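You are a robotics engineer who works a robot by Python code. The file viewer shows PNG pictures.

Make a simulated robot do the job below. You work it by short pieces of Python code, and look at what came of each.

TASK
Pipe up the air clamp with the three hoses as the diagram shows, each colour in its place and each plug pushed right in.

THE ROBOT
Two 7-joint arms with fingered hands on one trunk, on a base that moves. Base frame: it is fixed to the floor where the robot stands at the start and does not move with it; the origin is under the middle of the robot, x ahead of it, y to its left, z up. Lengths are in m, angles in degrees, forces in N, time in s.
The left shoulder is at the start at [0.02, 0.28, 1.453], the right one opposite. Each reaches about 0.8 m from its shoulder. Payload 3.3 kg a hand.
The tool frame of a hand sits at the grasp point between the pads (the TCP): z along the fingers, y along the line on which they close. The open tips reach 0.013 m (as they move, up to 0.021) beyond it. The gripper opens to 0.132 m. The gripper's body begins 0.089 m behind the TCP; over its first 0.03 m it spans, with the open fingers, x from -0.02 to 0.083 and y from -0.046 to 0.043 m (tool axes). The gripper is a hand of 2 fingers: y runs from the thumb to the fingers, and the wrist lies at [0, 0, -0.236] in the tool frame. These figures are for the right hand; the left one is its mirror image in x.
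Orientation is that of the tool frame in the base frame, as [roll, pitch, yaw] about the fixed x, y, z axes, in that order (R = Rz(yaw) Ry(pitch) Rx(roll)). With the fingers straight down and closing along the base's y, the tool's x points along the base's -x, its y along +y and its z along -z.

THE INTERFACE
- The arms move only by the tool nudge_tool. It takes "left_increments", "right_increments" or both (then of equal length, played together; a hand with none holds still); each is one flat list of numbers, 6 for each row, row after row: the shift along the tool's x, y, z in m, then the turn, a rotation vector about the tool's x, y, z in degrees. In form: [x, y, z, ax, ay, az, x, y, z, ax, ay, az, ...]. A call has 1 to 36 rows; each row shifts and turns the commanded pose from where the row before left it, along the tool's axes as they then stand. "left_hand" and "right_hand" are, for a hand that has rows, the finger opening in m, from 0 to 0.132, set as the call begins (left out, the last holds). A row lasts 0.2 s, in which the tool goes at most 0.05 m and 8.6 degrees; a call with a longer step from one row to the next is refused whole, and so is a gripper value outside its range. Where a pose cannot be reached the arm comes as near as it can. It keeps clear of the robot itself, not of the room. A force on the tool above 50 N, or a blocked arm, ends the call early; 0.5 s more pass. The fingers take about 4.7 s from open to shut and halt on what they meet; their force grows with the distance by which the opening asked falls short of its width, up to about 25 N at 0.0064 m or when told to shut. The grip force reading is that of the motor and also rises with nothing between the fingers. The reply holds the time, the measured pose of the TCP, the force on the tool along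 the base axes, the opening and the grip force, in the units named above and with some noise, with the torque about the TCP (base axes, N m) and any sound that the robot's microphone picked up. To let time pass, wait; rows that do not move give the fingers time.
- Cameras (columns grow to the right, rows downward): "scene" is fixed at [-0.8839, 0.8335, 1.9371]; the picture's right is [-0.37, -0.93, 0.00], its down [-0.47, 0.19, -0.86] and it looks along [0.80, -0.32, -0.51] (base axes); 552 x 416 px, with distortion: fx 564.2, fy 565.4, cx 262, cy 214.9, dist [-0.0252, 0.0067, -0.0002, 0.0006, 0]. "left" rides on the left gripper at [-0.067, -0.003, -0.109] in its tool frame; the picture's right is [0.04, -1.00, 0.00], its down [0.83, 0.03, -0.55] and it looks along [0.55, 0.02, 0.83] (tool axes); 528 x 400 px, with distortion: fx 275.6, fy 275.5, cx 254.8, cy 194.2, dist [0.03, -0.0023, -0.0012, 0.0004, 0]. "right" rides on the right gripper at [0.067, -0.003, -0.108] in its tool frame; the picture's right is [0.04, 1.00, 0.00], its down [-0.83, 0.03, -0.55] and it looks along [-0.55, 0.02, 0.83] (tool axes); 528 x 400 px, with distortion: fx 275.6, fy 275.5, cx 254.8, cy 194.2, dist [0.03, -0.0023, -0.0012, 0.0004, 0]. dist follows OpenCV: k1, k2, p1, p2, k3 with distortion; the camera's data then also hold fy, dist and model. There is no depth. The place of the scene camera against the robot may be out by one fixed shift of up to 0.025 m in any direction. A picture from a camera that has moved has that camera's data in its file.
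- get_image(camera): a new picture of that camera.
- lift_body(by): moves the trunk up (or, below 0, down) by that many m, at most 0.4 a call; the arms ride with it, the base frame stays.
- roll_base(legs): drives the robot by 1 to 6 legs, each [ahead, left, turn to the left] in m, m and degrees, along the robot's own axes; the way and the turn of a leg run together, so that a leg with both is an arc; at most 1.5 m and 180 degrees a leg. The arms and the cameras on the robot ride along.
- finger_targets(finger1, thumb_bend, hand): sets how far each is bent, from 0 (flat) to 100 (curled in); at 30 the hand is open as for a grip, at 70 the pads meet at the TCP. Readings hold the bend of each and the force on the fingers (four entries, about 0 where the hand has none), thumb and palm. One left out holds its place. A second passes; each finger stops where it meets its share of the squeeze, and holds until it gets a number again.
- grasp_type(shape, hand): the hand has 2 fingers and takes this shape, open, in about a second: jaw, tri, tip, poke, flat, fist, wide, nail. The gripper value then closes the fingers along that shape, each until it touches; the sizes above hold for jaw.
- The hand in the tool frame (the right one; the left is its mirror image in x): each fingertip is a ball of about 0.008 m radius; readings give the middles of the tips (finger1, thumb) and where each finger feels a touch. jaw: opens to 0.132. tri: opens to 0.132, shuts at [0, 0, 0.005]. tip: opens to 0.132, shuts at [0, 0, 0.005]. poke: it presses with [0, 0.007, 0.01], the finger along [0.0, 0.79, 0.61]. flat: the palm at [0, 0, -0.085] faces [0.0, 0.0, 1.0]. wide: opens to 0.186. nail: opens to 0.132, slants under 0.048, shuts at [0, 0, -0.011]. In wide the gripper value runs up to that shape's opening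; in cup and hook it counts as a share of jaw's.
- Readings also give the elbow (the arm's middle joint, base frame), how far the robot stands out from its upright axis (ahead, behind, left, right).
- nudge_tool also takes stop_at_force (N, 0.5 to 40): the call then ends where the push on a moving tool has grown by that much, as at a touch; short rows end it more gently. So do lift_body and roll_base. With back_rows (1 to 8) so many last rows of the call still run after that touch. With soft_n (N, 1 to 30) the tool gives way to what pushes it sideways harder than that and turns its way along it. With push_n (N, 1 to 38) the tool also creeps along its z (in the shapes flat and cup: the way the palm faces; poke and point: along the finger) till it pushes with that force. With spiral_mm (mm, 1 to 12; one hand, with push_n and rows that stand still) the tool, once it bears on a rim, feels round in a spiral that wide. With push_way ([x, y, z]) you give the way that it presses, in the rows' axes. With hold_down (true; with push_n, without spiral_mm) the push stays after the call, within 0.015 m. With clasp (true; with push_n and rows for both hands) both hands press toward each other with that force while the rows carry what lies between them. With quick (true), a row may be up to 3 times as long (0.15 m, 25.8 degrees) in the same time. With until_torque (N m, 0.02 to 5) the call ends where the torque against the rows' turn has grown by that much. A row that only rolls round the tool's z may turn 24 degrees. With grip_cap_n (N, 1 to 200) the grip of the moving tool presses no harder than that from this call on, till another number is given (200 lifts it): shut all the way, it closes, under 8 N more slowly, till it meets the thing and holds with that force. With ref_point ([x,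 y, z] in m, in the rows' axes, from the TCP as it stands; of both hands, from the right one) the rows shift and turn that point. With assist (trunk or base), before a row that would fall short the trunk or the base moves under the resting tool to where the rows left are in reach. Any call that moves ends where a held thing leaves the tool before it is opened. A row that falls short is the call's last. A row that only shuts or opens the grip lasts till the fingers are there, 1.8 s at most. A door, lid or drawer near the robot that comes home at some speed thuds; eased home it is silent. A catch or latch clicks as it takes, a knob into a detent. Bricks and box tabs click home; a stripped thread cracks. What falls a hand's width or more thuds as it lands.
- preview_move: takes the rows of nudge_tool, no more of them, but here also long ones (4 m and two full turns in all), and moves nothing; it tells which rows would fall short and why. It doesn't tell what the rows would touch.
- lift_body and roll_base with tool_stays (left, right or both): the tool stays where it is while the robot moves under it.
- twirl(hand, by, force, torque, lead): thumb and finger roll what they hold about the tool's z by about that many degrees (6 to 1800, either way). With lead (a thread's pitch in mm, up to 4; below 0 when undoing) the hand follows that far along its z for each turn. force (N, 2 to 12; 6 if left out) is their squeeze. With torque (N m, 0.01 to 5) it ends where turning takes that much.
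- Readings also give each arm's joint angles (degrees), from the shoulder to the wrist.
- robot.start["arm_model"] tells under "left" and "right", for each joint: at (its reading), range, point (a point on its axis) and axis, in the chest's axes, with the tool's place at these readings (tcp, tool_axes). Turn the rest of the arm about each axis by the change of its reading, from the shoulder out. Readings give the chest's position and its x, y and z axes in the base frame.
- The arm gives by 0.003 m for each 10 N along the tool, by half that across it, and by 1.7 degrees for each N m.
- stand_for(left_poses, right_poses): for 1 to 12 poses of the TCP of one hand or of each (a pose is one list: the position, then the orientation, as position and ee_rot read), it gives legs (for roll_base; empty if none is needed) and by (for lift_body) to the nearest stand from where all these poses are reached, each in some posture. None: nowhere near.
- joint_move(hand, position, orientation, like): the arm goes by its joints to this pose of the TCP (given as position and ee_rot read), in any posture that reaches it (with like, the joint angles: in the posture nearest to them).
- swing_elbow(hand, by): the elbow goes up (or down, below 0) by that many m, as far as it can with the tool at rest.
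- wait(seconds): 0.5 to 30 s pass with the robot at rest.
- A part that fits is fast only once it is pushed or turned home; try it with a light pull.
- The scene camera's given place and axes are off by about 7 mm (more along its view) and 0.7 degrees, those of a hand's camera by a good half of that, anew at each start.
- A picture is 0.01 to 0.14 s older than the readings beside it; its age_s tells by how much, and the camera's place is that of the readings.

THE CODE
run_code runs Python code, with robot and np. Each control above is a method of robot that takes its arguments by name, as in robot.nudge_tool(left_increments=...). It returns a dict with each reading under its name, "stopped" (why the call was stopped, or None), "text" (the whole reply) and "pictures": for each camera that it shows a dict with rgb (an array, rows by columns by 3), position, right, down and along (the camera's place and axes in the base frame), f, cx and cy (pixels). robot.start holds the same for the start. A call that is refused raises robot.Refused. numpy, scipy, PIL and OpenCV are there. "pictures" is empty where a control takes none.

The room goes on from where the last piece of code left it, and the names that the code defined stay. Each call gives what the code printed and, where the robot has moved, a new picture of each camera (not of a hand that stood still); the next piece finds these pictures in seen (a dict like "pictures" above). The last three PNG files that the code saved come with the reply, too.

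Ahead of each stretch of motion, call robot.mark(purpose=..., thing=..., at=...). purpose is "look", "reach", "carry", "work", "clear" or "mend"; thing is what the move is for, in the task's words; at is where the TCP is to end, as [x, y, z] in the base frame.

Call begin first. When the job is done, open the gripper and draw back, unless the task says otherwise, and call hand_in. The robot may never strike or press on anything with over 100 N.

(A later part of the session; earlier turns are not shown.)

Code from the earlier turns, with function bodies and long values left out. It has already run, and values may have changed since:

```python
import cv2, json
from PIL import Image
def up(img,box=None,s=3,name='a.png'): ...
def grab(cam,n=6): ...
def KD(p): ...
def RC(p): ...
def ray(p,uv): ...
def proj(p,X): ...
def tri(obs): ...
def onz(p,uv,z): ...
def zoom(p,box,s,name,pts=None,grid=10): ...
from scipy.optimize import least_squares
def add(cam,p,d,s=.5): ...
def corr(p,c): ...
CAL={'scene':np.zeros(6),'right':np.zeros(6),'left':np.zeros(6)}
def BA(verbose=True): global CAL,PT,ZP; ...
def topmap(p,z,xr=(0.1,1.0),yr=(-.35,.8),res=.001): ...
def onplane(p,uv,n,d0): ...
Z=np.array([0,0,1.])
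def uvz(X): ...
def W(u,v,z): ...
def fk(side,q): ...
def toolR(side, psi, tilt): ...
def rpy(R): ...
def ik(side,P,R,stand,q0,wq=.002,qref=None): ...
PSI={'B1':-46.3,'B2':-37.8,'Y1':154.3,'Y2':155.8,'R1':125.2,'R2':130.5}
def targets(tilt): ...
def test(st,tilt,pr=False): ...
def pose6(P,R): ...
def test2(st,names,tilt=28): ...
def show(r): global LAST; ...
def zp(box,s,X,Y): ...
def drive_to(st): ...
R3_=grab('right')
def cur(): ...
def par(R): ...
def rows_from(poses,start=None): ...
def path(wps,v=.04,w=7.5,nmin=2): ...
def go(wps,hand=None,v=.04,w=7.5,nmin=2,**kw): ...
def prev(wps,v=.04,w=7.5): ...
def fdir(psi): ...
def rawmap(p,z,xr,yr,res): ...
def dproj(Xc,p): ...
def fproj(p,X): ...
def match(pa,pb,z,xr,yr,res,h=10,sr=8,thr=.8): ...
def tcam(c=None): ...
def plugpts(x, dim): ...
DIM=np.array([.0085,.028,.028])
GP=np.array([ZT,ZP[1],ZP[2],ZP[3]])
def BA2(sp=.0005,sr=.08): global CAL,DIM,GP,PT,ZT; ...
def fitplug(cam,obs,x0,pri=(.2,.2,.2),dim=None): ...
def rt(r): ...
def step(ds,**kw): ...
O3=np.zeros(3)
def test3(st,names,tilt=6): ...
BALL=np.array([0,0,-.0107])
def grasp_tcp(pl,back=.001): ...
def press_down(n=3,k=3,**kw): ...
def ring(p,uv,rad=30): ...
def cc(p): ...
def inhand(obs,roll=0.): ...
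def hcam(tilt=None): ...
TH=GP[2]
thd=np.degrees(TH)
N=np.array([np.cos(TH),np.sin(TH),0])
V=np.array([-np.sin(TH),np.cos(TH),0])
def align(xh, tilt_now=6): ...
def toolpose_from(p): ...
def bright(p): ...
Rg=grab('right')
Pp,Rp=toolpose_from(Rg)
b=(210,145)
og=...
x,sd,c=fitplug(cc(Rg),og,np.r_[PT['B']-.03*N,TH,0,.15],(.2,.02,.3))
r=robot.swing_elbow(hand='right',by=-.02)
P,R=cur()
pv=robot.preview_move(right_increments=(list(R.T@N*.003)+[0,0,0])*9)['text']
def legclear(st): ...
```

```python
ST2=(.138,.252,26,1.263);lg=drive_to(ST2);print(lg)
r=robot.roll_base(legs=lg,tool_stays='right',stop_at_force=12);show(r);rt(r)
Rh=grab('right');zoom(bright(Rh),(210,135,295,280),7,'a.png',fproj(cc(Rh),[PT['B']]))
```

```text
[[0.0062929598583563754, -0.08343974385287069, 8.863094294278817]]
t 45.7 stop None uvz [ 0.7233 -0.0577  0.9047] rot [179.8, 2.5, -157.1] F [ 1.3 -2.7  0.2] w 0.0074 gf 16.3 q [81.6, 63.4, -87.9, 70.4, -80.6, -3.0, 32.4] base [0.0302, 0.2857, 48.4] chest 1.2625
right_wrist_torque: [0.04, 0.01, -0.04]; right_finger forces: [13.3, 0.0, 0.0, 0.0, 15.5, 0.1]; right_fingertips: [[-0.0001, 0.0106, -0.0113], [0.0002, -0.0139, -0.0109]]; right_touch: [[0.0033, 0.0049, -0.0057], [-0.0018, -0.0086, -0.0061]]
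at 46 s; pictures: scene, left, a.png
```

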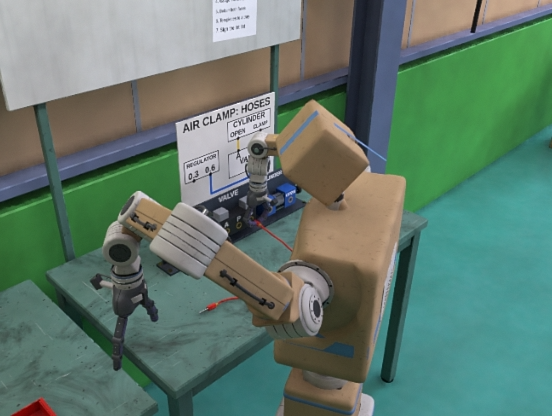

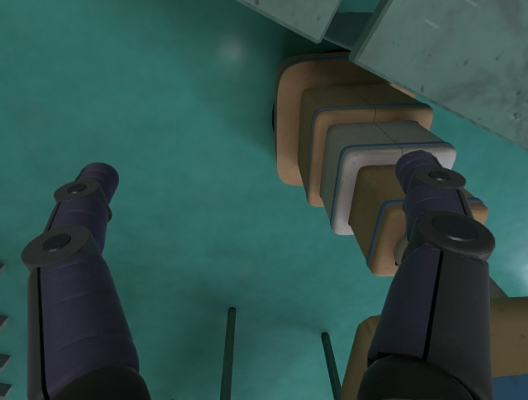

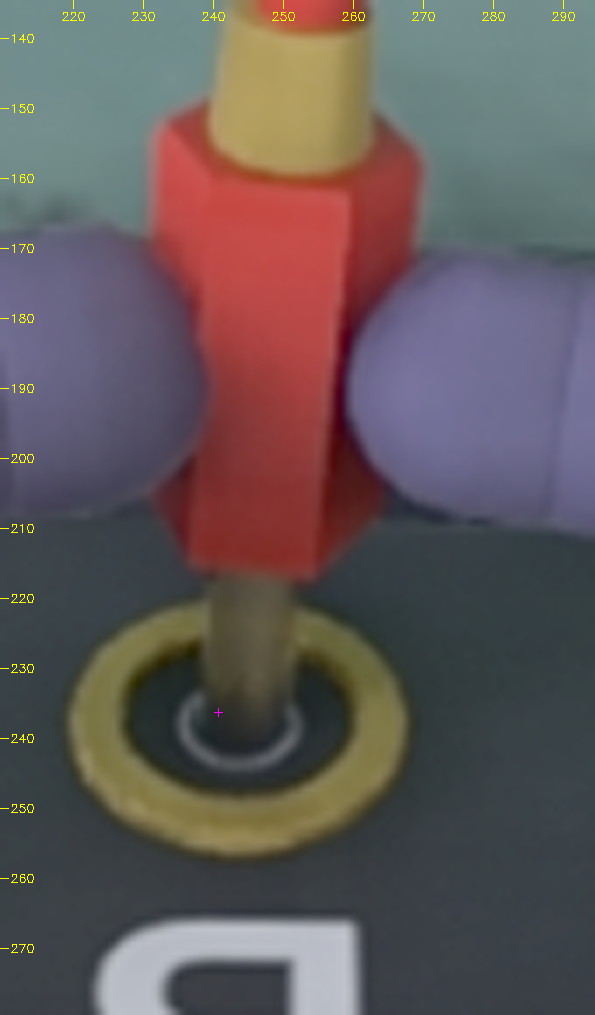

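```python
r=step([-.0015*V-.0008*Z+.001*N]+[.003*N]*9,stop_at_force=22)
Ri=grab('right');zoom(bright(Ri),(200,115,305,260),7,'a.png',fproj(cc(Ri),[PT['B']]))
print(r['text'].split('chest axes')[1])
```

```text
t 48.1 stop None uvz [ 0.7438 -0.0594  0.9055] rot [179.9, 2.1, -156.9] F [-14.   -1.1   3.9] w 0.0072 gf 16.4 q [91.5, 57.1, -107.6, 60.0, -73.5, 7.8, 29.8] base [0.0302, 0.2857, 48.4] chest 1.2623
right_wrist_torque: [0.02, -0.08, 0.01]; right_finger forces: [16.2, 0.2, 0.0, 0.0, 17.5, 0.0]; right_fingertips: [[0.0, 0.0117, -0.011], [0.0, -0.0124, -0.0114]]; right_touch: [[0.0011, 0.0061, -0.005], [0.0002, -0.0083, -0.0072]]
: [[0.6598, 0.7513, -0.0124], [-0.7514, 0.6599, -0.0003], [0.008, 0.0095, 0.9999]]
at 48 s; pictures: scene, right, a.png
```

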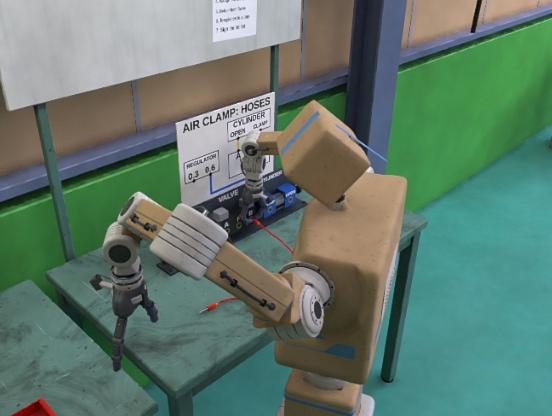

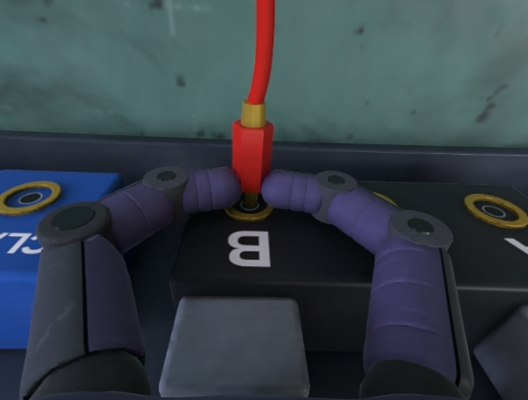

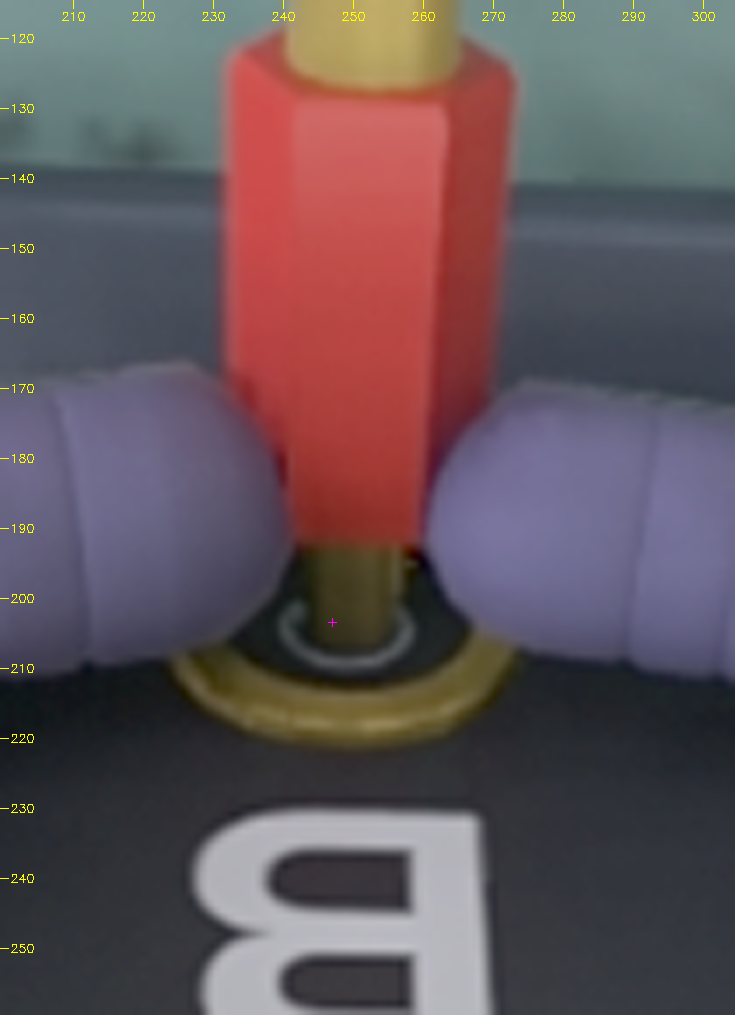

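```python
b=(200,115)
oi={k:zp(b,7,*v) for k,v in {'r2':(294,98),'r1':(446,106),'f2':(293,544),'f1':(420,548),'r3':(229,56),'r0':(516,76)}.items()}
x,sd,c=fitplug(cc(Ri),oi,np.r_[PT['B']-.03*N,TH,0,.05],(.2,.01,.3));print(uvz(x[:3]),np.degrees(x[3:]),c)
Pp,Rp=toolpose_from(Ri);print('ball',uvz(Pp+Rp@BALL),'port',uvz(onplane(cc(Ri),zp(b,7,347,628),N,GP[3])))
def along_axis(p,obs,port_uv):
    c=cc(p);C=onplane(c,port_uv,N,GP[3])
    def f(y):
        Q=plugpts(np.r_[C-(y[0]+DIM[1]/2)*N+y[2]*V,TH,0,y[1]],DIM);return (fproj(c,np.array([Q[k] for k in obs]))-np.array(list(obs.values()))).ravel()
    s=least_squares(f,[.01,0,0],x_scale=[.001,.01,.001]);return s.x,C,np.sqrt(np.mean(s.fun**2))
y,C,e=along_axis(Ri,oi,zp(b,7,347,628));print('gap',y,e)
print('gap before',along_axis(Rg,og,(245.5,236))[0])
```

```text
[ 0.731  -0.0604  0.9132] [23.0848  1.0967  2.0608] 11.019196792108351
ball [ 0.7451 -0.0587  0.9175] port [ 0.7562 -0.0608  0.9134]
gap [0.0119 0.0256 0.0003] 0.7600439514644256
gap before [0.0193 0.116  0.0011]
at 48 s; pictures: none, as the robot has not moved
```

```python
robot.mark(purpose='work',thing='red hose plug',at=[float(a) for a in W(.7094,-.0605,.901)])
r=step([-.004*N,-.003*N,-.002*N,-.011*N-.002*Z,-.013*N-.002*Z-.001*V,-.007*N],right_hand=.022)
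Rj=grab('right');Pp,Rp=toolpose_from(Rj);print('ball',uvz(Pp+Rp@BALL));zoom(bright(Rj),(190,135,315,280),7,'a.png',fproj(cc(Rj),[PT['B']]))
```

```text
t 50.1 stop None uvz [ 0.7113 -0.0594  0.9001] rot [179.8, 2.5, -156.7] F [-0.4  0.2  0.6] w 0.0226 gf 0.1 q [90.6, 65.4, -104.6, 77.0, -73.5, 1.8, 37.6] base [0.0301, 0.2857, 48.4] chest 1.2624
right_wrist_torque: [-0.03, -0.01, 0.02]; right_finger forces: [0.0, 0.0, 0.1, 0.0, 0.0, 0.1]; right_fingertips: [[-0.0008, 0.0193, -0.011], [0.0006, -0.02, -0.0102]]
ball [ 0.7131 -0.0593  0.9122]
at 50 s; pictures: scene, right, a.png
```

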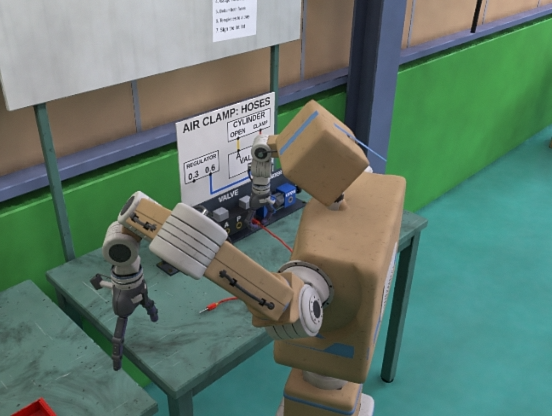

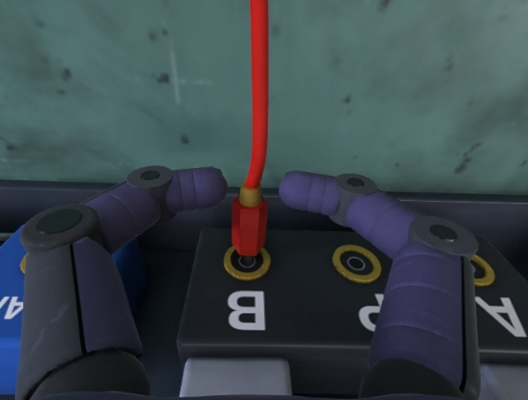

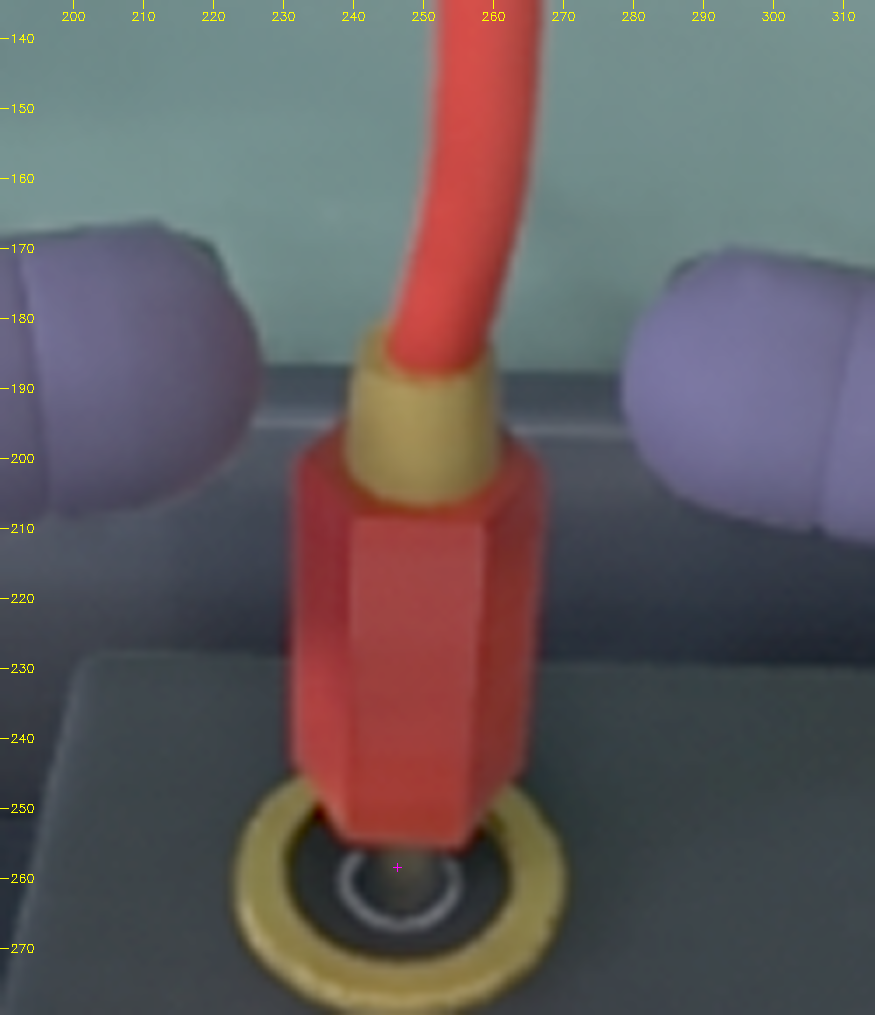

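```python
b=(190,135)
oj={k:zp(b,7,*v) for k,v in {'r2':(352,515),'r1':(485,521),'f2':(345,843),'f1':(468,848),'r3':(294,462),'r0':(547,474),'f3':(291,762),'f0':(526,768)}.items()}
y,C,e=along_axis(Rj,oj,zp(b,7,400,881));print('gap',y,uvz(C),e)
r=step([-.0012*V+.0004*Z,O3,O3],right_hand=0.,grip_cap_n=25)
Rk=grab('right');zoom(bright(Rk),(190,135,315,280),5,'b.png')
if r['right_gripper_width']>.002:
    r=step([.002*N]*11,stop_at_force=30)
    Rl=grab('right');zoom(bright(Rl),(190,135,315,280),7,'a.png')
```

```text
gap [0.0119 0.0153 0.0003] [ 0.7562 -0.0616  0.9142] 0.8208515981735613
t 51.2 stop None uvz [ 0.7123 -0.0612  0.9019] rot [179.8, 2.5, -156.7] F [-0.9  1.   0.1] w 0.0068 gf 13.5 q [90.8, 65.6, -104.5, 77.0, -73.7, 1.8, 37.4] base [0.0302, 0.2857, 48.4] chest 1.2624
right_mean force: [-0.6, 0.22, 0.15]; right_wrist_torque: [0.0, -0.02, -0.01]; right_finger forces: [1.6, 0.0, 0.1, 0.0, 0.8, 0.0]; right_fingertips: [[-0.0003, 0.0117, -0.0109], [0.0, -0.0132, -0.011]]; right_touch: [[-0.003, 0.0049, -0.0085], [-0.005, -0.0081, -0.0083]]
t 53.7 stop None uvz [ 0.7241 -0.0613  0.9011] rot [-179.9, 2.2, -156.8] F [-24.3   0.1   2.8] w 0.0041 gf 24.7 q [90.2, 61.5, -105.3, 68.7, -73.5, 4.2, 33.6] base [0.0301, 0.2857, 48.4] chest 1.2624
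right_wrist_torque: [0.09, -0.25, -0.04]; right_finger forces: [21.9, 0.0, 0.0, 0.0, 23.6, 0.0]; right_fingertips: [[0.0006, 0.0087, -0.0124], [0.0003, -0.0102, -0.0113]]; right_touch: [[-0.0015, 0.0044, -0.0107], [-0.0029, -0.0048, -0.0106]]; heard: snap
at 54 s; pictures: scene, right, b.png, a.png
```

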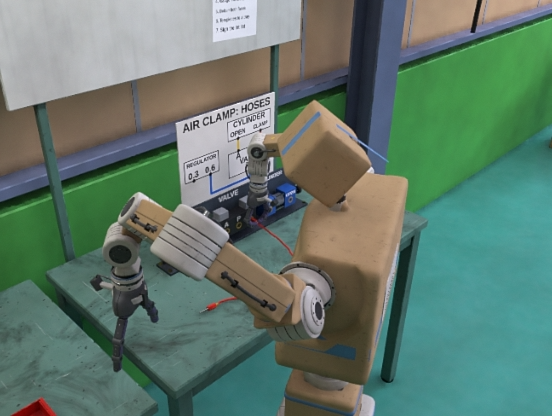

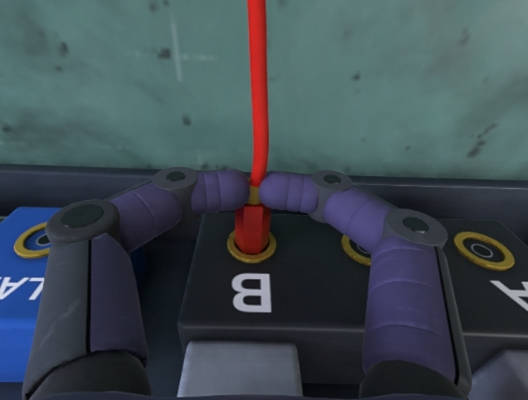

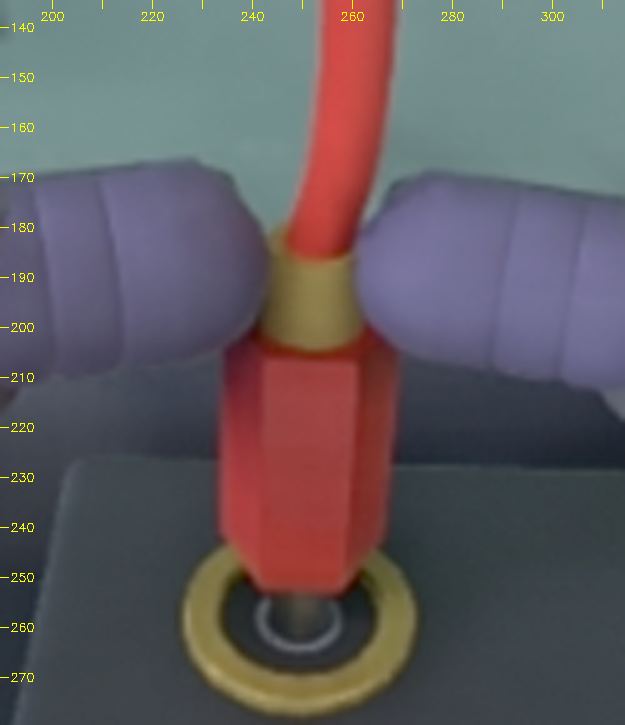

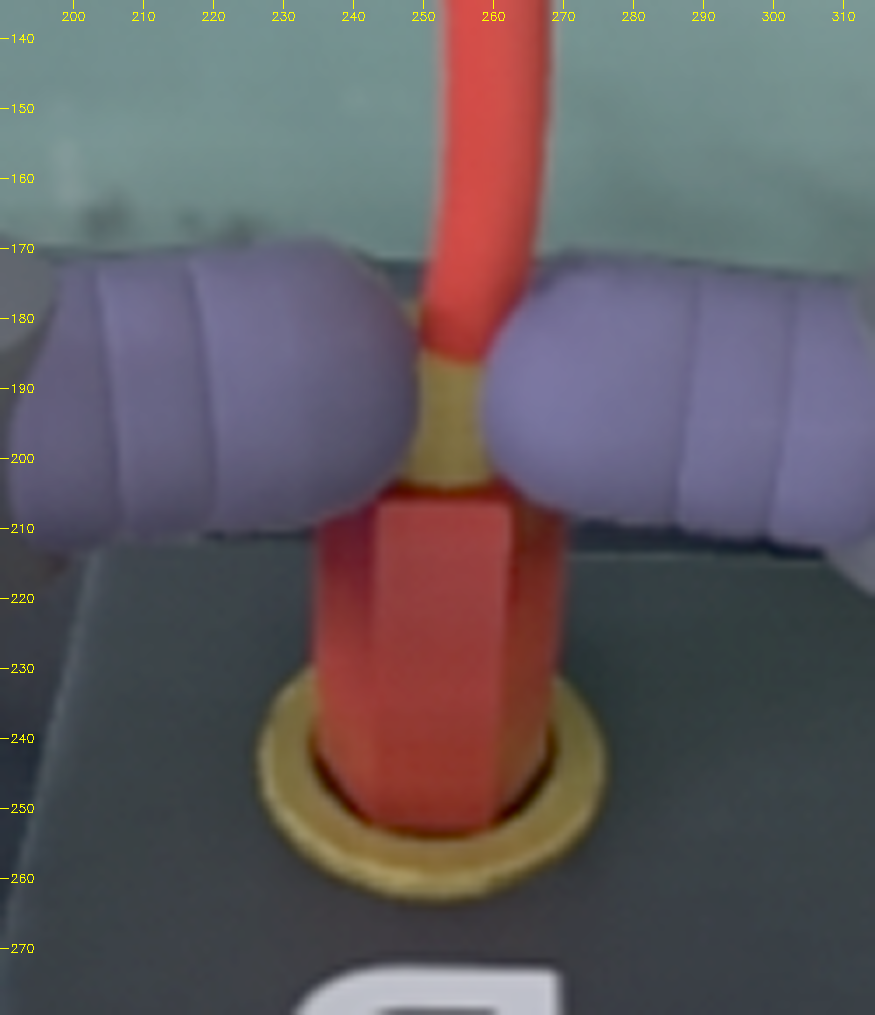

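```python
r=step([-.005*N,-.005*N,-.002*N,O3,O3])
Rm=grab('right');zoom(bright(Rm),(190,135,315,280),5,'a.png')
```

```text
t 54.9 stop None uvz [ 0.7225 -0.0607  0.9002] rot [179.8, 2.6, -157.0] F [-0.7 -2.2  2.1] w 0.0036 gf 25.2 q [90.4, 63.3, -104.4, 72.4, -73.6, 2.8, 35.4] base [0.0303, 0.2858, 48.4] chest 1.2639
right_mean force: [-0.41, -2.86, 1.82]; right_wrist_torque: [0.04, 0.0, -0.03]; right_finger forces: [18.3, 0.1, 0.0, 0.0, 21.7, 0.1]; right_fingertips: [[0.0006, 0.0087, -0.0124], [0.0003, -0.0102, -0.0113]]; right_touch: [[-0.0001, 0.004, -0.0109], [-0.0009, -0.0052, -0.0105]]
at 55 s; pictures: scene, left, a.png
```

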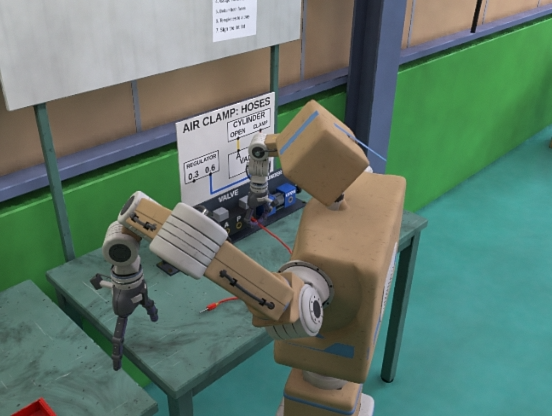

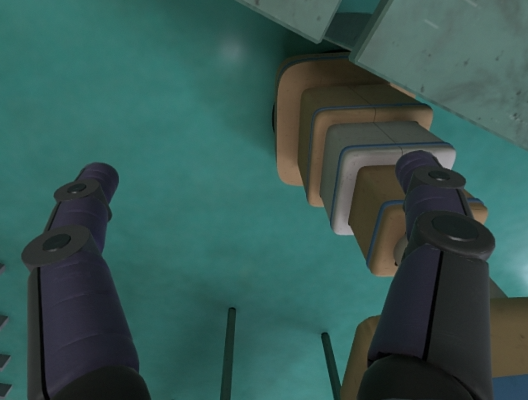

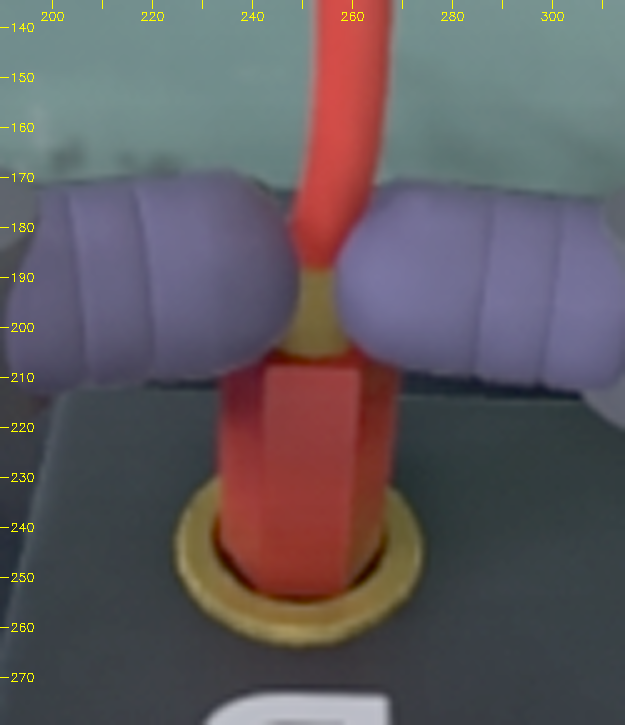

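```python
r=step([-.003*N,O3,O3])
Fm=uvz(np.array(r['right_mean force']));print(Fm)
if Fm[0]>3:
    P,R=cur()
    robot.mark(purpose='clear',thing='red hose plug',at=[float(a) for a in P+.03*Z])
    r=step([.003*N,O3,O3,.004*Z,.012*Z-.003*N,.015*Z-.006*N],right_hand=.03)
    Rn=grab('right');zoom(bright(Rn),(190,115,315,260),5,'a.png')
    Pb=PT['pB1'].copy();Pb[2]=.94
    robot.mark(purpose='reach',thing='blue hose plug',at=[float(a) for a in PT['pB1']])
    wp=[(W(.66,-.035,.965),-5,4),(Pb,PSI['B1'],4)]
    pv=robot.preview_move(right_increments=path(wp,.03,7.5))['text'];print(pv)
    if 'every row' in pv: r=go(wp,v=.03);Ro=grab('right')
```

```text
t 55.6 stop None uvz [ 0.7228 -0.0609  0.9022] rot [179.8, 2.6, -157.0] F [ 5.8 -3.6  0.9] w 0.003 gf 25.4 q [90.5, 63.8, -104.2, 73.3, -73.8, 2.5, 35.9] base [0.0302, 0.2857, 48.4] chest 1.2625
right_mean force: [6.19, -0.87, 0.77]; right_wrist_torque: [0.03, 0.09, -0.02]; right_finger forces: [16.9, 0.1, 0.0, 0.1, 21.1, 0.1]; right_fingertips: [[0.0006, 0.0087, -0.0124], [0.0003, -0.0102, -0.0113]]; right_touch: [[0.0006, 0.004, -0.0107], [-0.0005, -0.0055, -0.0108]]
[ 5.3713 -3.1973  0.77  ]
t 57.3 stop None uvz [ 0.7131 -0.0599  0.9315] rot [179.8, 2.7, -156.9] F [ 0.2  0.4 -0.9] w 0.0287 gf 0.2 q [99.4, 65.7, -110.4, 78.8, -76.1, 4.3, 39.0] base [0.0302, 0.2857, 48.4] chest 1.2646
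right_wrist_torque: [0.0, -0.02, -0.01]; right_finger forces: [0.0, 0.0, 0.0, 0.1, 0.1, 0.1]; right_fingertips: [[-0.0001, 0.0235, -0.0117], [0.0006, -0.024, -0.0113]]
every row is in reach
right fingertips at the last pose, as now bent (base frame): [[0.538, 0.251, 0.952], [0.504, 0.218, 0.952]]
t 60.0 stop None uvz [0.5712 0.0143 0.9405] rot [180.0, 4.1, 133.6] F [ 0.1 -0.8 -0.5] w 0.0287 gf 0.1 q [112.3, 64.2, -123.0, 126.3, -77.6, -2.2, 154.8] base [0.0302, 0.2857, 48.4] chest 1.2635
at 60 s; pictures: scene, right, a.png
```

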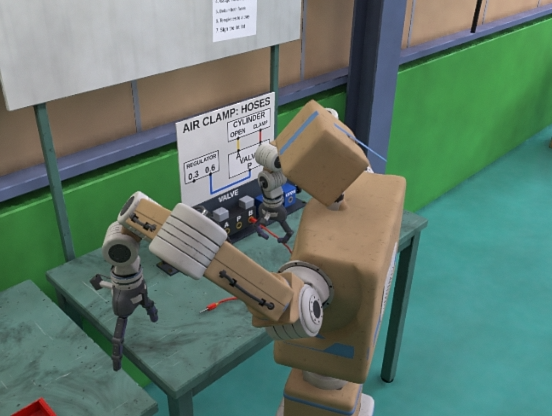

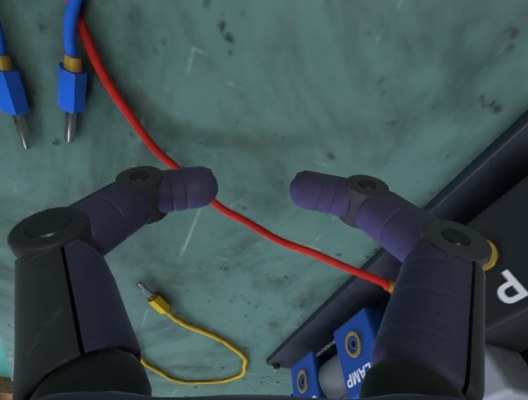

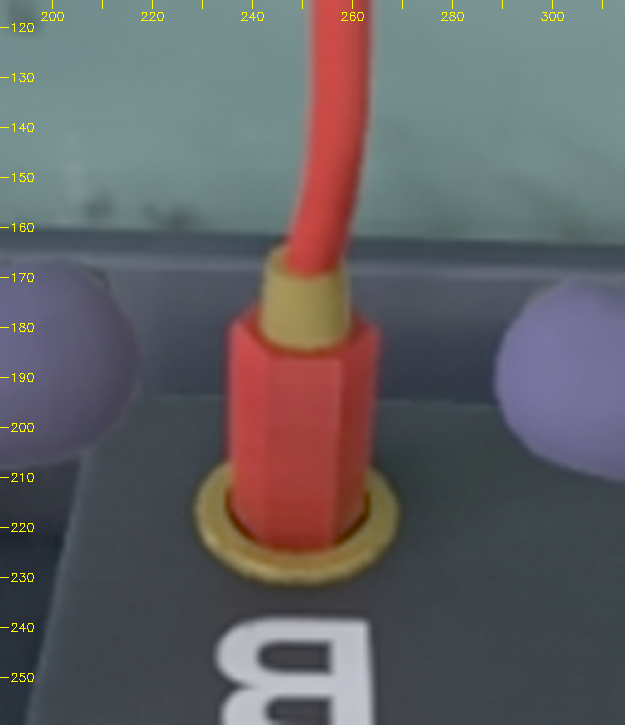

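```python
def pmap(p,z,ur=(.3,.82),vr=(-.55,.5),res=.001,pts=None):
    us=np.arange(ur[1],ur[0],-res);vs=np.arange(vr[1],vr[0],-res);U,Vv=np.meshgrid(us,vs,indexing='ij')
    X=U[...,None]*N+Vv[...,None]*V+z*Z;Xc=(X-p['position'])@RC(p);uv=dproj(Xc,p).astype(np.float32)
    uv[(Xc[...,2]<.01)|(np.hypot(Xc[...,0],Xc[...,1])>1.4*Xc[...,2])]=-9
    im=cv2.remap(p['rgb'],uv[...,0],uv[...,1],cv2.INTER_CUBIC);st=.05
    for x in np.arange(np.ceil(ur[0]/st)*st,ur[1],st):
        r=int((ur[1]-x)/res);cv2.line(im,(0,r),(12,r),(255,255,0));cv2.putText(im,'%.2f'%x,(14,r+4),0,.4,(255,255,0))
    for y in np.arange(np.ceil(vr[0]/st)*st,vr[1],st):
        c=int((vr[1]-y)/res);cv2.line(im,(c,0),(c,12),(255,255,0));cv2.putText(im,'%.2f'%y,(c-12,25),0,.4,(255,255,0))
    for X in pts or []:
        q=uvz(np.array(X));cv2.drawMarker(im,(int((vr[1]-q[1])/res),int((ur[1]-q[0])/res)),(255,0,255),cv2.MARKER_CROSS,9,1)
    return im
Image.fromarray(pmap(cc(Ro),.857,vr=(-.5,.2),res=.0007)).save('a.png')
S1=grab('scene');zoom(S1,(170,190,340,330),6,'b.png')
c=cc(Ro)
for n,a,t in [('B1',(71,90),(70,141)),('B2',(12,93),(26,147))]:
    A=onz(c,a,.857);Tt=onz(c,t,.857);d=Tt-A;print(n,uvz(A),np.degrees(np.arctan2(d[1],d[0])),np.linalg.norm(d))
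Sc=corr(S1,CAL['scene']);print(uvz(onz(Sc,(213,306),.857)),uvz(onz(Sc,(200,313),.857)))
```

```text
B1 [ 0.4554 -0.0228  0.857 ] -67.90414768317514 0.040869032782667195
B2 [ 0.42   -0.0404  0.857 ] -60.42227656030515 0.04188310862408535
[0.5351 0.3052 0.857 ] [0.5377 0.353  0.857 ]
at 60 s; pictures: a.png, b.png
```

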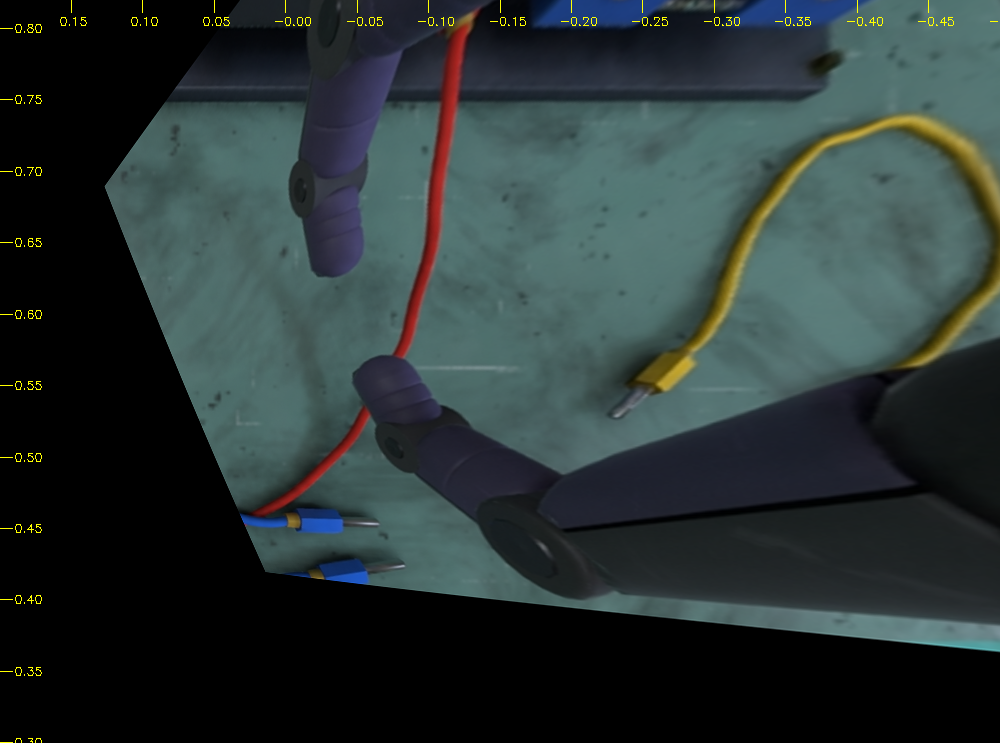

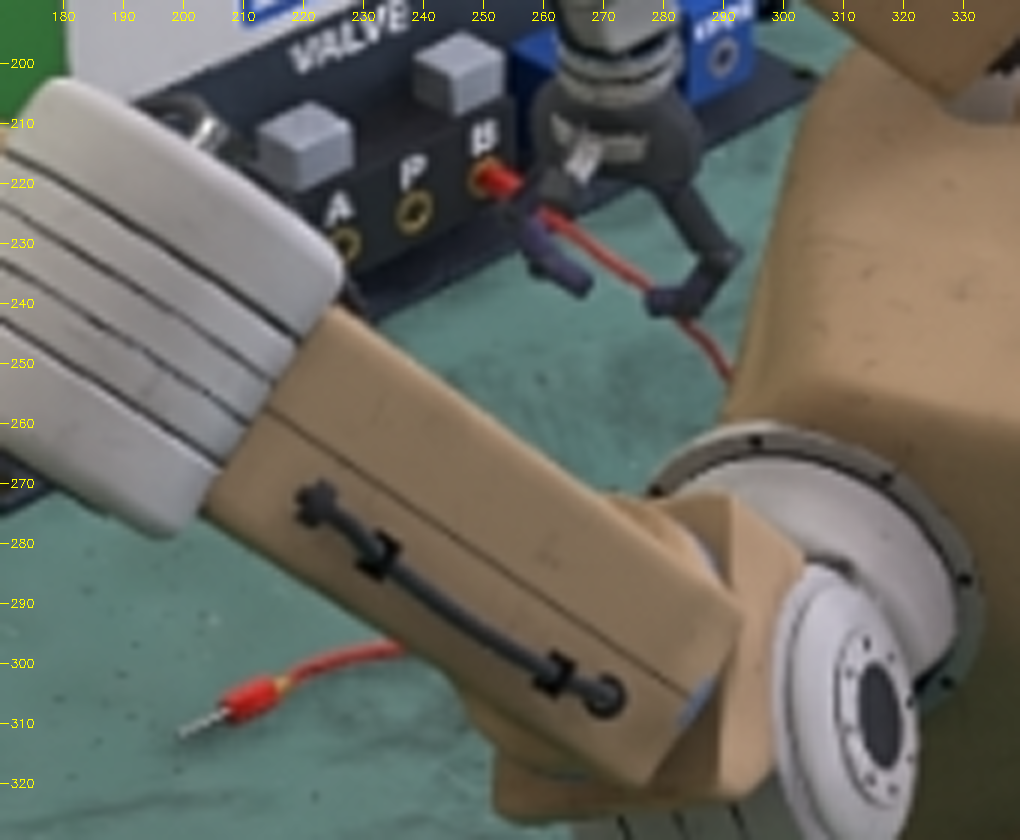

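```python
t=tcam()
for nm,uv in [('thumb dist',(142,173)),('fing dist',(364.5,183)),('thumb mid',(55,224)),('fing mid',(453,235)),('closed th',(163.5,175)),('closed f',(338,179))]:
    print(nm,[onplane(t,uv,[1,0,0],x) for x in (.010,.012)])
b1=onz(c,(71,90),.857);b2=onz(c,(12,93),.857)
def test4(st,items):
    b=W(st[0],st[1],0);stand=(b[0],b[1],thd+st[2],st[3]);out=[]
    for n,P,psi,tl in items:
        q,e,pts=ik('right',P-.01*Z,toolR('right',psi,tl),stand,np.array([90,40,-100,80,-65,10,np.clip(50-(psi-thd-st[2]),-150,150)]));out.append('%s %s%s'%(n,'**%.3f'%e if e>.0005 else '',q.round().astype(int).tolist()))
    print(st,'leg %.3f'%legclear(np.array(st)),*out)
it=[('B1',b1,-68,2),('B2',b2,-60,2),('06',PT['06']-.025*N,thd,2)]
for st in [(.138,.252,25.6,1.263),(.138,.252,25.6,1.36),(.138,.252,25.6,1.44),(.11,.29,22,1.263),(.1,.31,22,1.3),(.138,.252,15,1.3)]: test4(st,it)
zoom(Ro,(0,0,200,200),5,'a.png')
print(robot.preview_move(right_increments=path([(b1+.04*Z,-68,2),(b1-.008*Z,-68,2)],.03,7.5))['text'])
```

```text
thumb dist [array([ 0.01  , -0.0437, -0.0166]), array([ 0.012 , -0.0421, -0.0201])]
fing dist [array([ 0.01  ,  0.0416, -0.0197]), array([ 0.012 ,  0.0399, -0.0231])]
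thumb mid [array([ 0.01  , -0.0579, -0.0476]), array([ 0.012 , -0.0558, -0.05  ])]
fing mid [array([ 0.01  ,  0.0577, -0.0486]), array([ 0.012 ,  0.0554, -0.0509])]
closed th [array([ 0.01  , -0.0353, -0.0177]), array([ 0.012 , -0.034 , -0.0211])]
closed f [array([ 0.01  ,  0.0321, -0.0172]), array([ 0.012 ,  0.0308, -0.0207])]
(0.138, 0.252, 25.6, 1.263) leg 0.052 B1 **0.005[48, 77, -80, 137, -76, -29, 172] B2 [64, 79, -107, 144, -70, -36, 169] 06 [94, 24, -120, 57, -66, 16, 62]
(0.138, 0.252, 25.6, 1.36) leg 0.052 B1 [27, 68, -75, 117, -59, -39, 153] B2 [13, 71, -66, 123, -54, -44, 141] 06 [77, 16, -114, 33, -62, 13, 49]
(0.138, 0.252, 25.6, 1.44) leg 0.052 B1 [13, 58, -66, 98, -45, -39, 132] B2 [6, 61, -67, 103, -37, -42, 122] 06 **0.006[65, 5, -147, 15, -35, 37, 71]
(0.11, 0.29, 22, 1.263) leg 0.055 B1 [70, 78, -101, 128, -71, -22, 160] B2 [54, 84, -89, 135, -69, -27, 151] 06 [91, 14, -131, 34, -63, 32, 50]
(0.1, 0.31, 22, 1.3) leg 0.057 B1 [50, 78, -86, 119, -64, -24, 148] B2 [31, 84, -72, 125, -59, -28, 138] 06 [86, 12, -142, 27, -52, 40, 55]
(0.138, 0.252, 15, 1.3) leg 0.023 B1 [71, 57, -108, 122, -68, -27, 167] B2 [67, 62, -108, 129, -67, -33, 160] 06 **0.006[84, -5, -147, 22, -50, 44, 63]
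right hand would fall short: row 4, 5 (row 4: joint 7 at its end (1 is at the shoulder); short by 0.028 m and 5.0 degrees; another posture of the arm reaches the last pose; with assist the robot looks for a place from which the rows are in reach)
right fingertips at the last pose, as now bent (base frame): [[0.45, 0.164, 0.86], [0.406, 0.147, 0.861]]
at 60 s; pictures: scene, a.png
```

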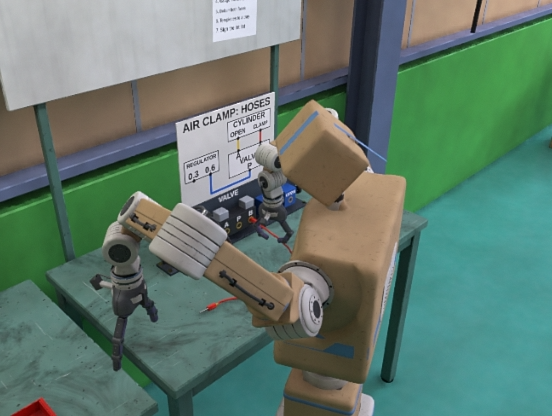

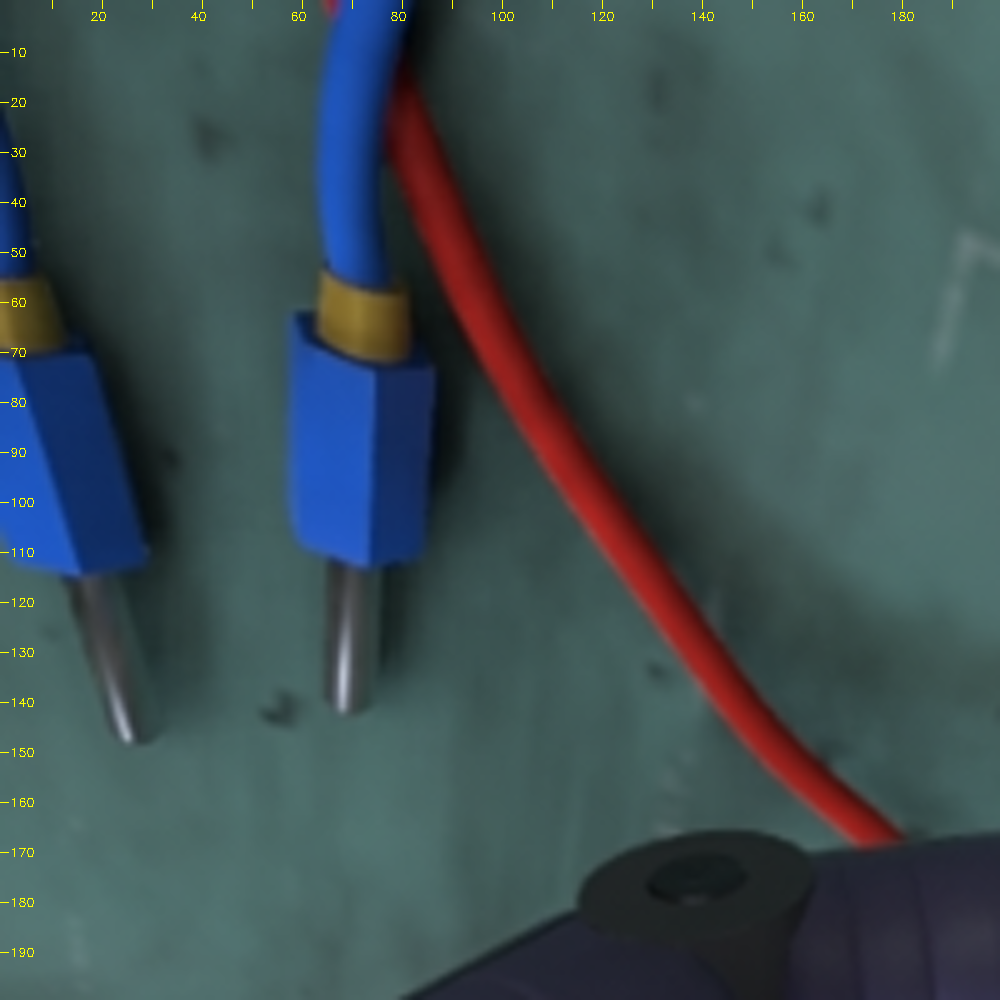

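```python
b=(0,0)
oB={k:zp(b,5,*v) for k,v in {'r1':(376,370),'r0':(435,366),'f1':(370,567),'f0':(421,556),'r2':(293,343),'f2':(296,545),'end':(351,700)}.items()}
xB,sd,cst=fitplug(cc(Ro),oB,np.r_[b1,np.radians(-68),0,0],(.2,.05,.1));print(uvz(xB[:3]),np.degrees(xB[3:]),sd,cst)
robot.mark(purpose='reach',thing='blue hose plug',at=[float(a) for a in b1-.009*Z])
r=robot.lift_body(by=.08,tool_stays='right');show(r)
wp=[(b1+.028*Z,-67,3)]
pv=robot.preview_move(right_increments=path(wp+[(b1-.009*Z,-67,3)],.025,6))['text'];print(pv)
if 'every row' in pv:
    r=go(wp,v=.025,w=6,hand=.022);Rp_=grab('right');zoom(Rp_,(100,30,400,260),4,'a.png')
```

```text
[ 0.4598 -0.0157  0.8665] [-70.4096  -4.7556  -5.7306] [0.0006 0.0018 0.0026 0.0089 0.0172 0.0267] 5.8534068532114825
t 61.7 stop None uvz [0.5714 0.0149 0.9389] rot [-179.8, 4.1, 133.6] F [ 0.  -0.4 -0.2] w 0.0287 gf 0.2 q [98.2, 60.1, -128.3, 117.4, -63.5, -12.4, 149.1] base [0.0302, 0.2857, 48.4] chest 1.3435
every row is in reach
right fingertips at the last pose, as now bent (base frame): [[0.45, 0.164, 0.86], [0.407, 0.145, 0.86]]
t 64.3 stop None uvz [ 0.4572 -0.024   0.8863] rot [-179.9, 3.0, 113.1] F [-0.4  0.9 -0.2] w 0.0207 gf 0.0 q [76.2, 70.5, -124.5, 130.9, -56.4, -33.5, 168.2] base [0.0302, 0.2857, 48.4] chest 1.3426
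at 64 s; pictures: scene, right, left, a.png
```

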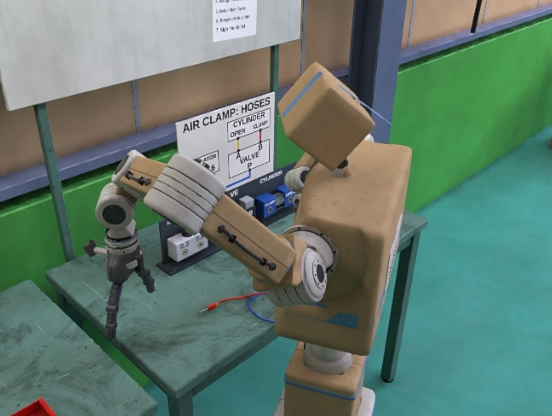

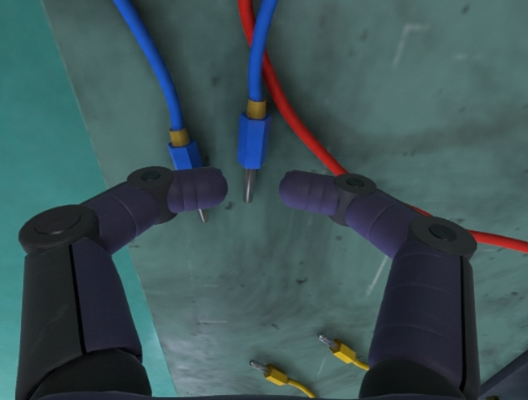

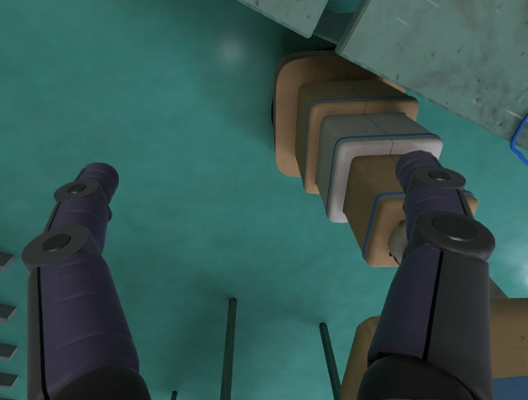

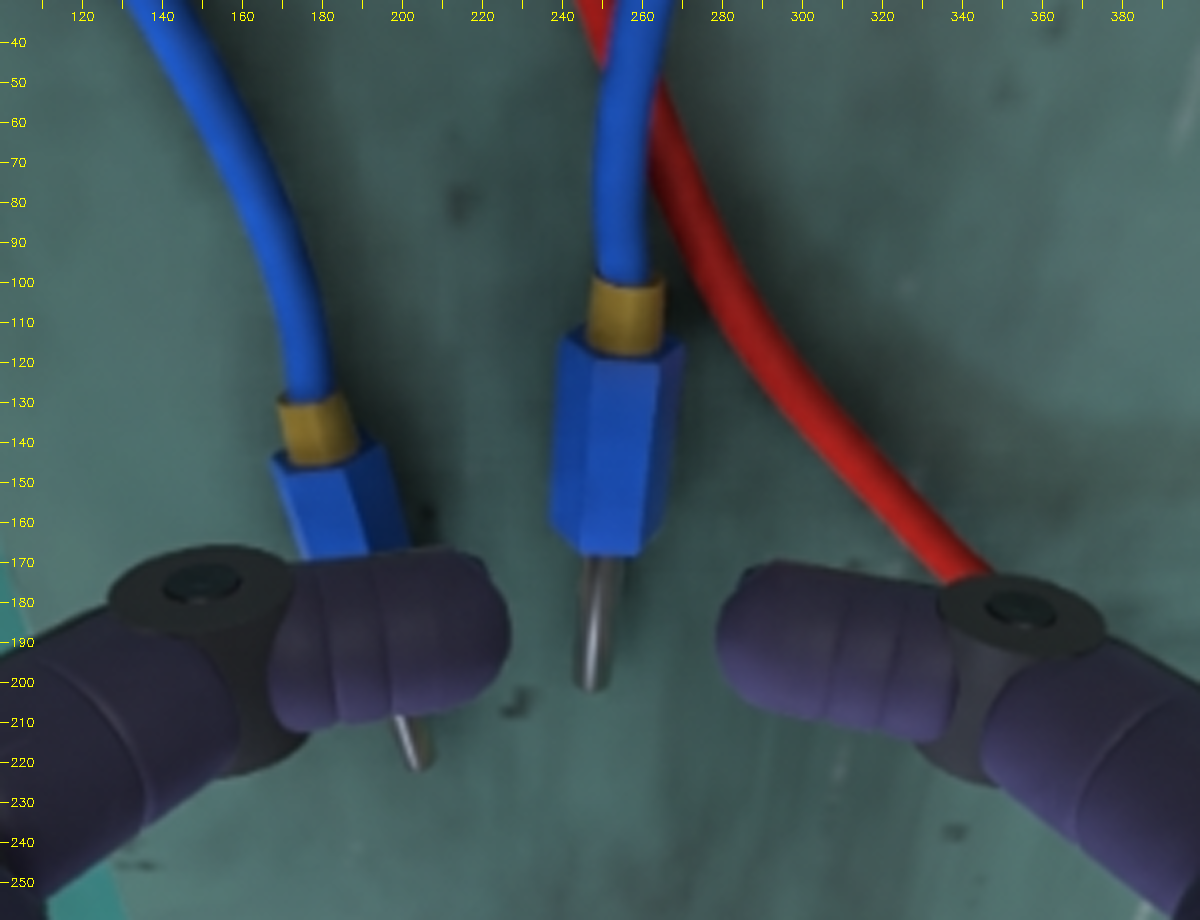

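```python
b=(100,30)
oB2={k:zp(b,4,*v) for k,v in {'r2':(593,358),'r1':(659,362),'f2':(581,553),'f1':(640,556),'r3':(563,338),'r0':(686,347),'f3':(550,524),'f0':(662,530),'end':(591,683)}.items()}
oC={k:zp(b,4,*v) for k,v in {'r2':(281,470),'r1':(341,465),'r0':(384,446),'end':(419,762)}.items()}
oC0={k:zp((0,0),5,*v) for k,v in {'r1':(19,361),'r0':(90,353),'f1':(82,575),'f0':(149,561),'end':(139,732)}.items()}
def fitmulti(views,x0,pri=(.3,.3,.3)):
    def f(x):
        Q=plugpts(x,DIM);return np.concatenate([((fproj(c,np.array([Q[k] for k in o]))-np.array(list(o.values())))/.6).ravel() for c,o in views]+[(x[3:]-x0[3:])/pri])
    s=least_squares(f,x0,x_scale=[.001]*3+[.01]*3);print(uvz(s.x[:3]),np.degrees(s.x[3:]),round(s.cost,1));return s.x
xB=fitmulti([(cc(Ro),oB),(cc(Rp_),oB2)],np.r_[b1,np.radians(-68),0,0])
xB_=fitmulti([(cc(Rp_),oB2)],np.r_[b1,np.radians(-68),0,0])
xC=fitmulti([(cc(Ro),oC0),(cc(Rp_),oC)],np.r_[b2,np.radians(-60),0,0])
A=[zp((0,0),5,*v) for v in [(410,160),(455,275),(500,378),(575,505),(645,605),(740,735),(800,797),(870,838)]]
Bp=[zp(b,4,*v) for v in [(700,210),(745,310),(800,392),(865,470),(930,545)]]
for z in [.852,.856,.86,.865,.87]:
    a=np.array([uvz(onz(cc(Ro),q,z)) for q in A]);bb=np.array([uvz(onz(cc(Rp_),q,z)) for q in Bp])
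    print(z,((np.interp(-bb[:,1],-a[:,1],a[:,0])-bb[:,0])*1000).round(1),bb[:,:2].round(3).tolist())
print(uvz(onz(seen['left'],(513,143),.853)),uvz(onz(seen['left'],(527,165),.845)))
```

```text
[ 0.457  -0.0185  0.8596] [-69.9267  -2.3458  -2.9845] 38.7
[ 0.457  -0.0187  0.8584] [-70.1785  -1.2446  -2.9796] 5.6
[ 0.4198 -0.0369  0.8563] [-58.2523   1.8639   5.9089] 30.8
0.852 [-5.1 -5.7 -7.  -8.4 -8.6] [[0.467, 0.009], [0.473, -0.003], [0.482, -0.014], [0.493, -0.025], [0.505, -0.037]]
0.856 [-2.9 -3.5 -4.6 -6.  -6.2] [[0.466, 0.01], [0.473, -0.002], [0.481, -0.012], [0.492, -0.023], [0.503, -0.035]]
0.86 [-0.7 -1.2 -2.3 -3.5 -3.7] [[0.466, 0.011], [0.472, -0.0], [0.481, -0.011], [0.491, -0.021], [0.502, -0.033]]
0.865 [ 2.1  1.6  0.7 -0.5 -0.6] [[0.466, 0.013], [0.472, 0.001], [0.48, -0.008], [0.49, -0.019], [0.5, -0.03]]
0.87 [4.9 4.5 3.6 2.6 2.4] [[0.465, 0.014], [0.471, 0.003], [0.479, -0.006], [0.488, -0.016], [0.499, -0.027]]
[0.3658 0.2127 0.853 ] [0.3438 0.141  0.845 ]
at 64 s; pictures: none, as the robot has not moved
```

```python
TILT=3
Pp,Rp=toolpose_from(Rp_);P,R=cur();print(uvz(Pp-P))
G=xB[:3]-.003*fdir(-70)-toolR('right',-69,TILT)@BALL-.5*(Pp-P);G[2]=.8555
r=go([(G,-69,TILT)],v=.012)
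r=press_down(2.5,4)
Rq=grab('right');zoom(Rq,(130,90,380,280),4,'a.png')
```

```text
[0.0006 0.0006 0.0023]
t 65.7 stop None uvz [ 0.4547 -0.0176  0.8559] rot [-179.6, 2.9, 111.0] F [-0.4 -0.3 -0.1] w 0.0207 gf 0.0 q [66.0, 67.1, -118.9, 124.9, -52.1, -35.5, 166.7] base [0.0302, 0.2857, 48.4] chest 1.3424
t 66.7 stop None uvz [ 0.4552 -0.0164  0.8532] rot [-179.7, 2.9, 111.0] F [-0.1 -0.7 -0.2] w 0.0207 gf 0.1 q [65.6, 67.0, -119.0, 124.4, -51.3, -35.6, 166.0] base [0.0302, 0.2857, 48.4] chest 1.3423
right_mean force: [0.25, -0.07, -0.32]; right_wrist_torque: [0.06, 0.0, 0.01]; right_finger forces: [0.1, 0.0, 0.0, 0.0, 0.0, 0.0]; right_fingertips: [[0.0002, 0.0193, -0.0107], [0.0001, -0.0199, -0.0108]]
at 67 s; pictures: scene, right, a.png
```

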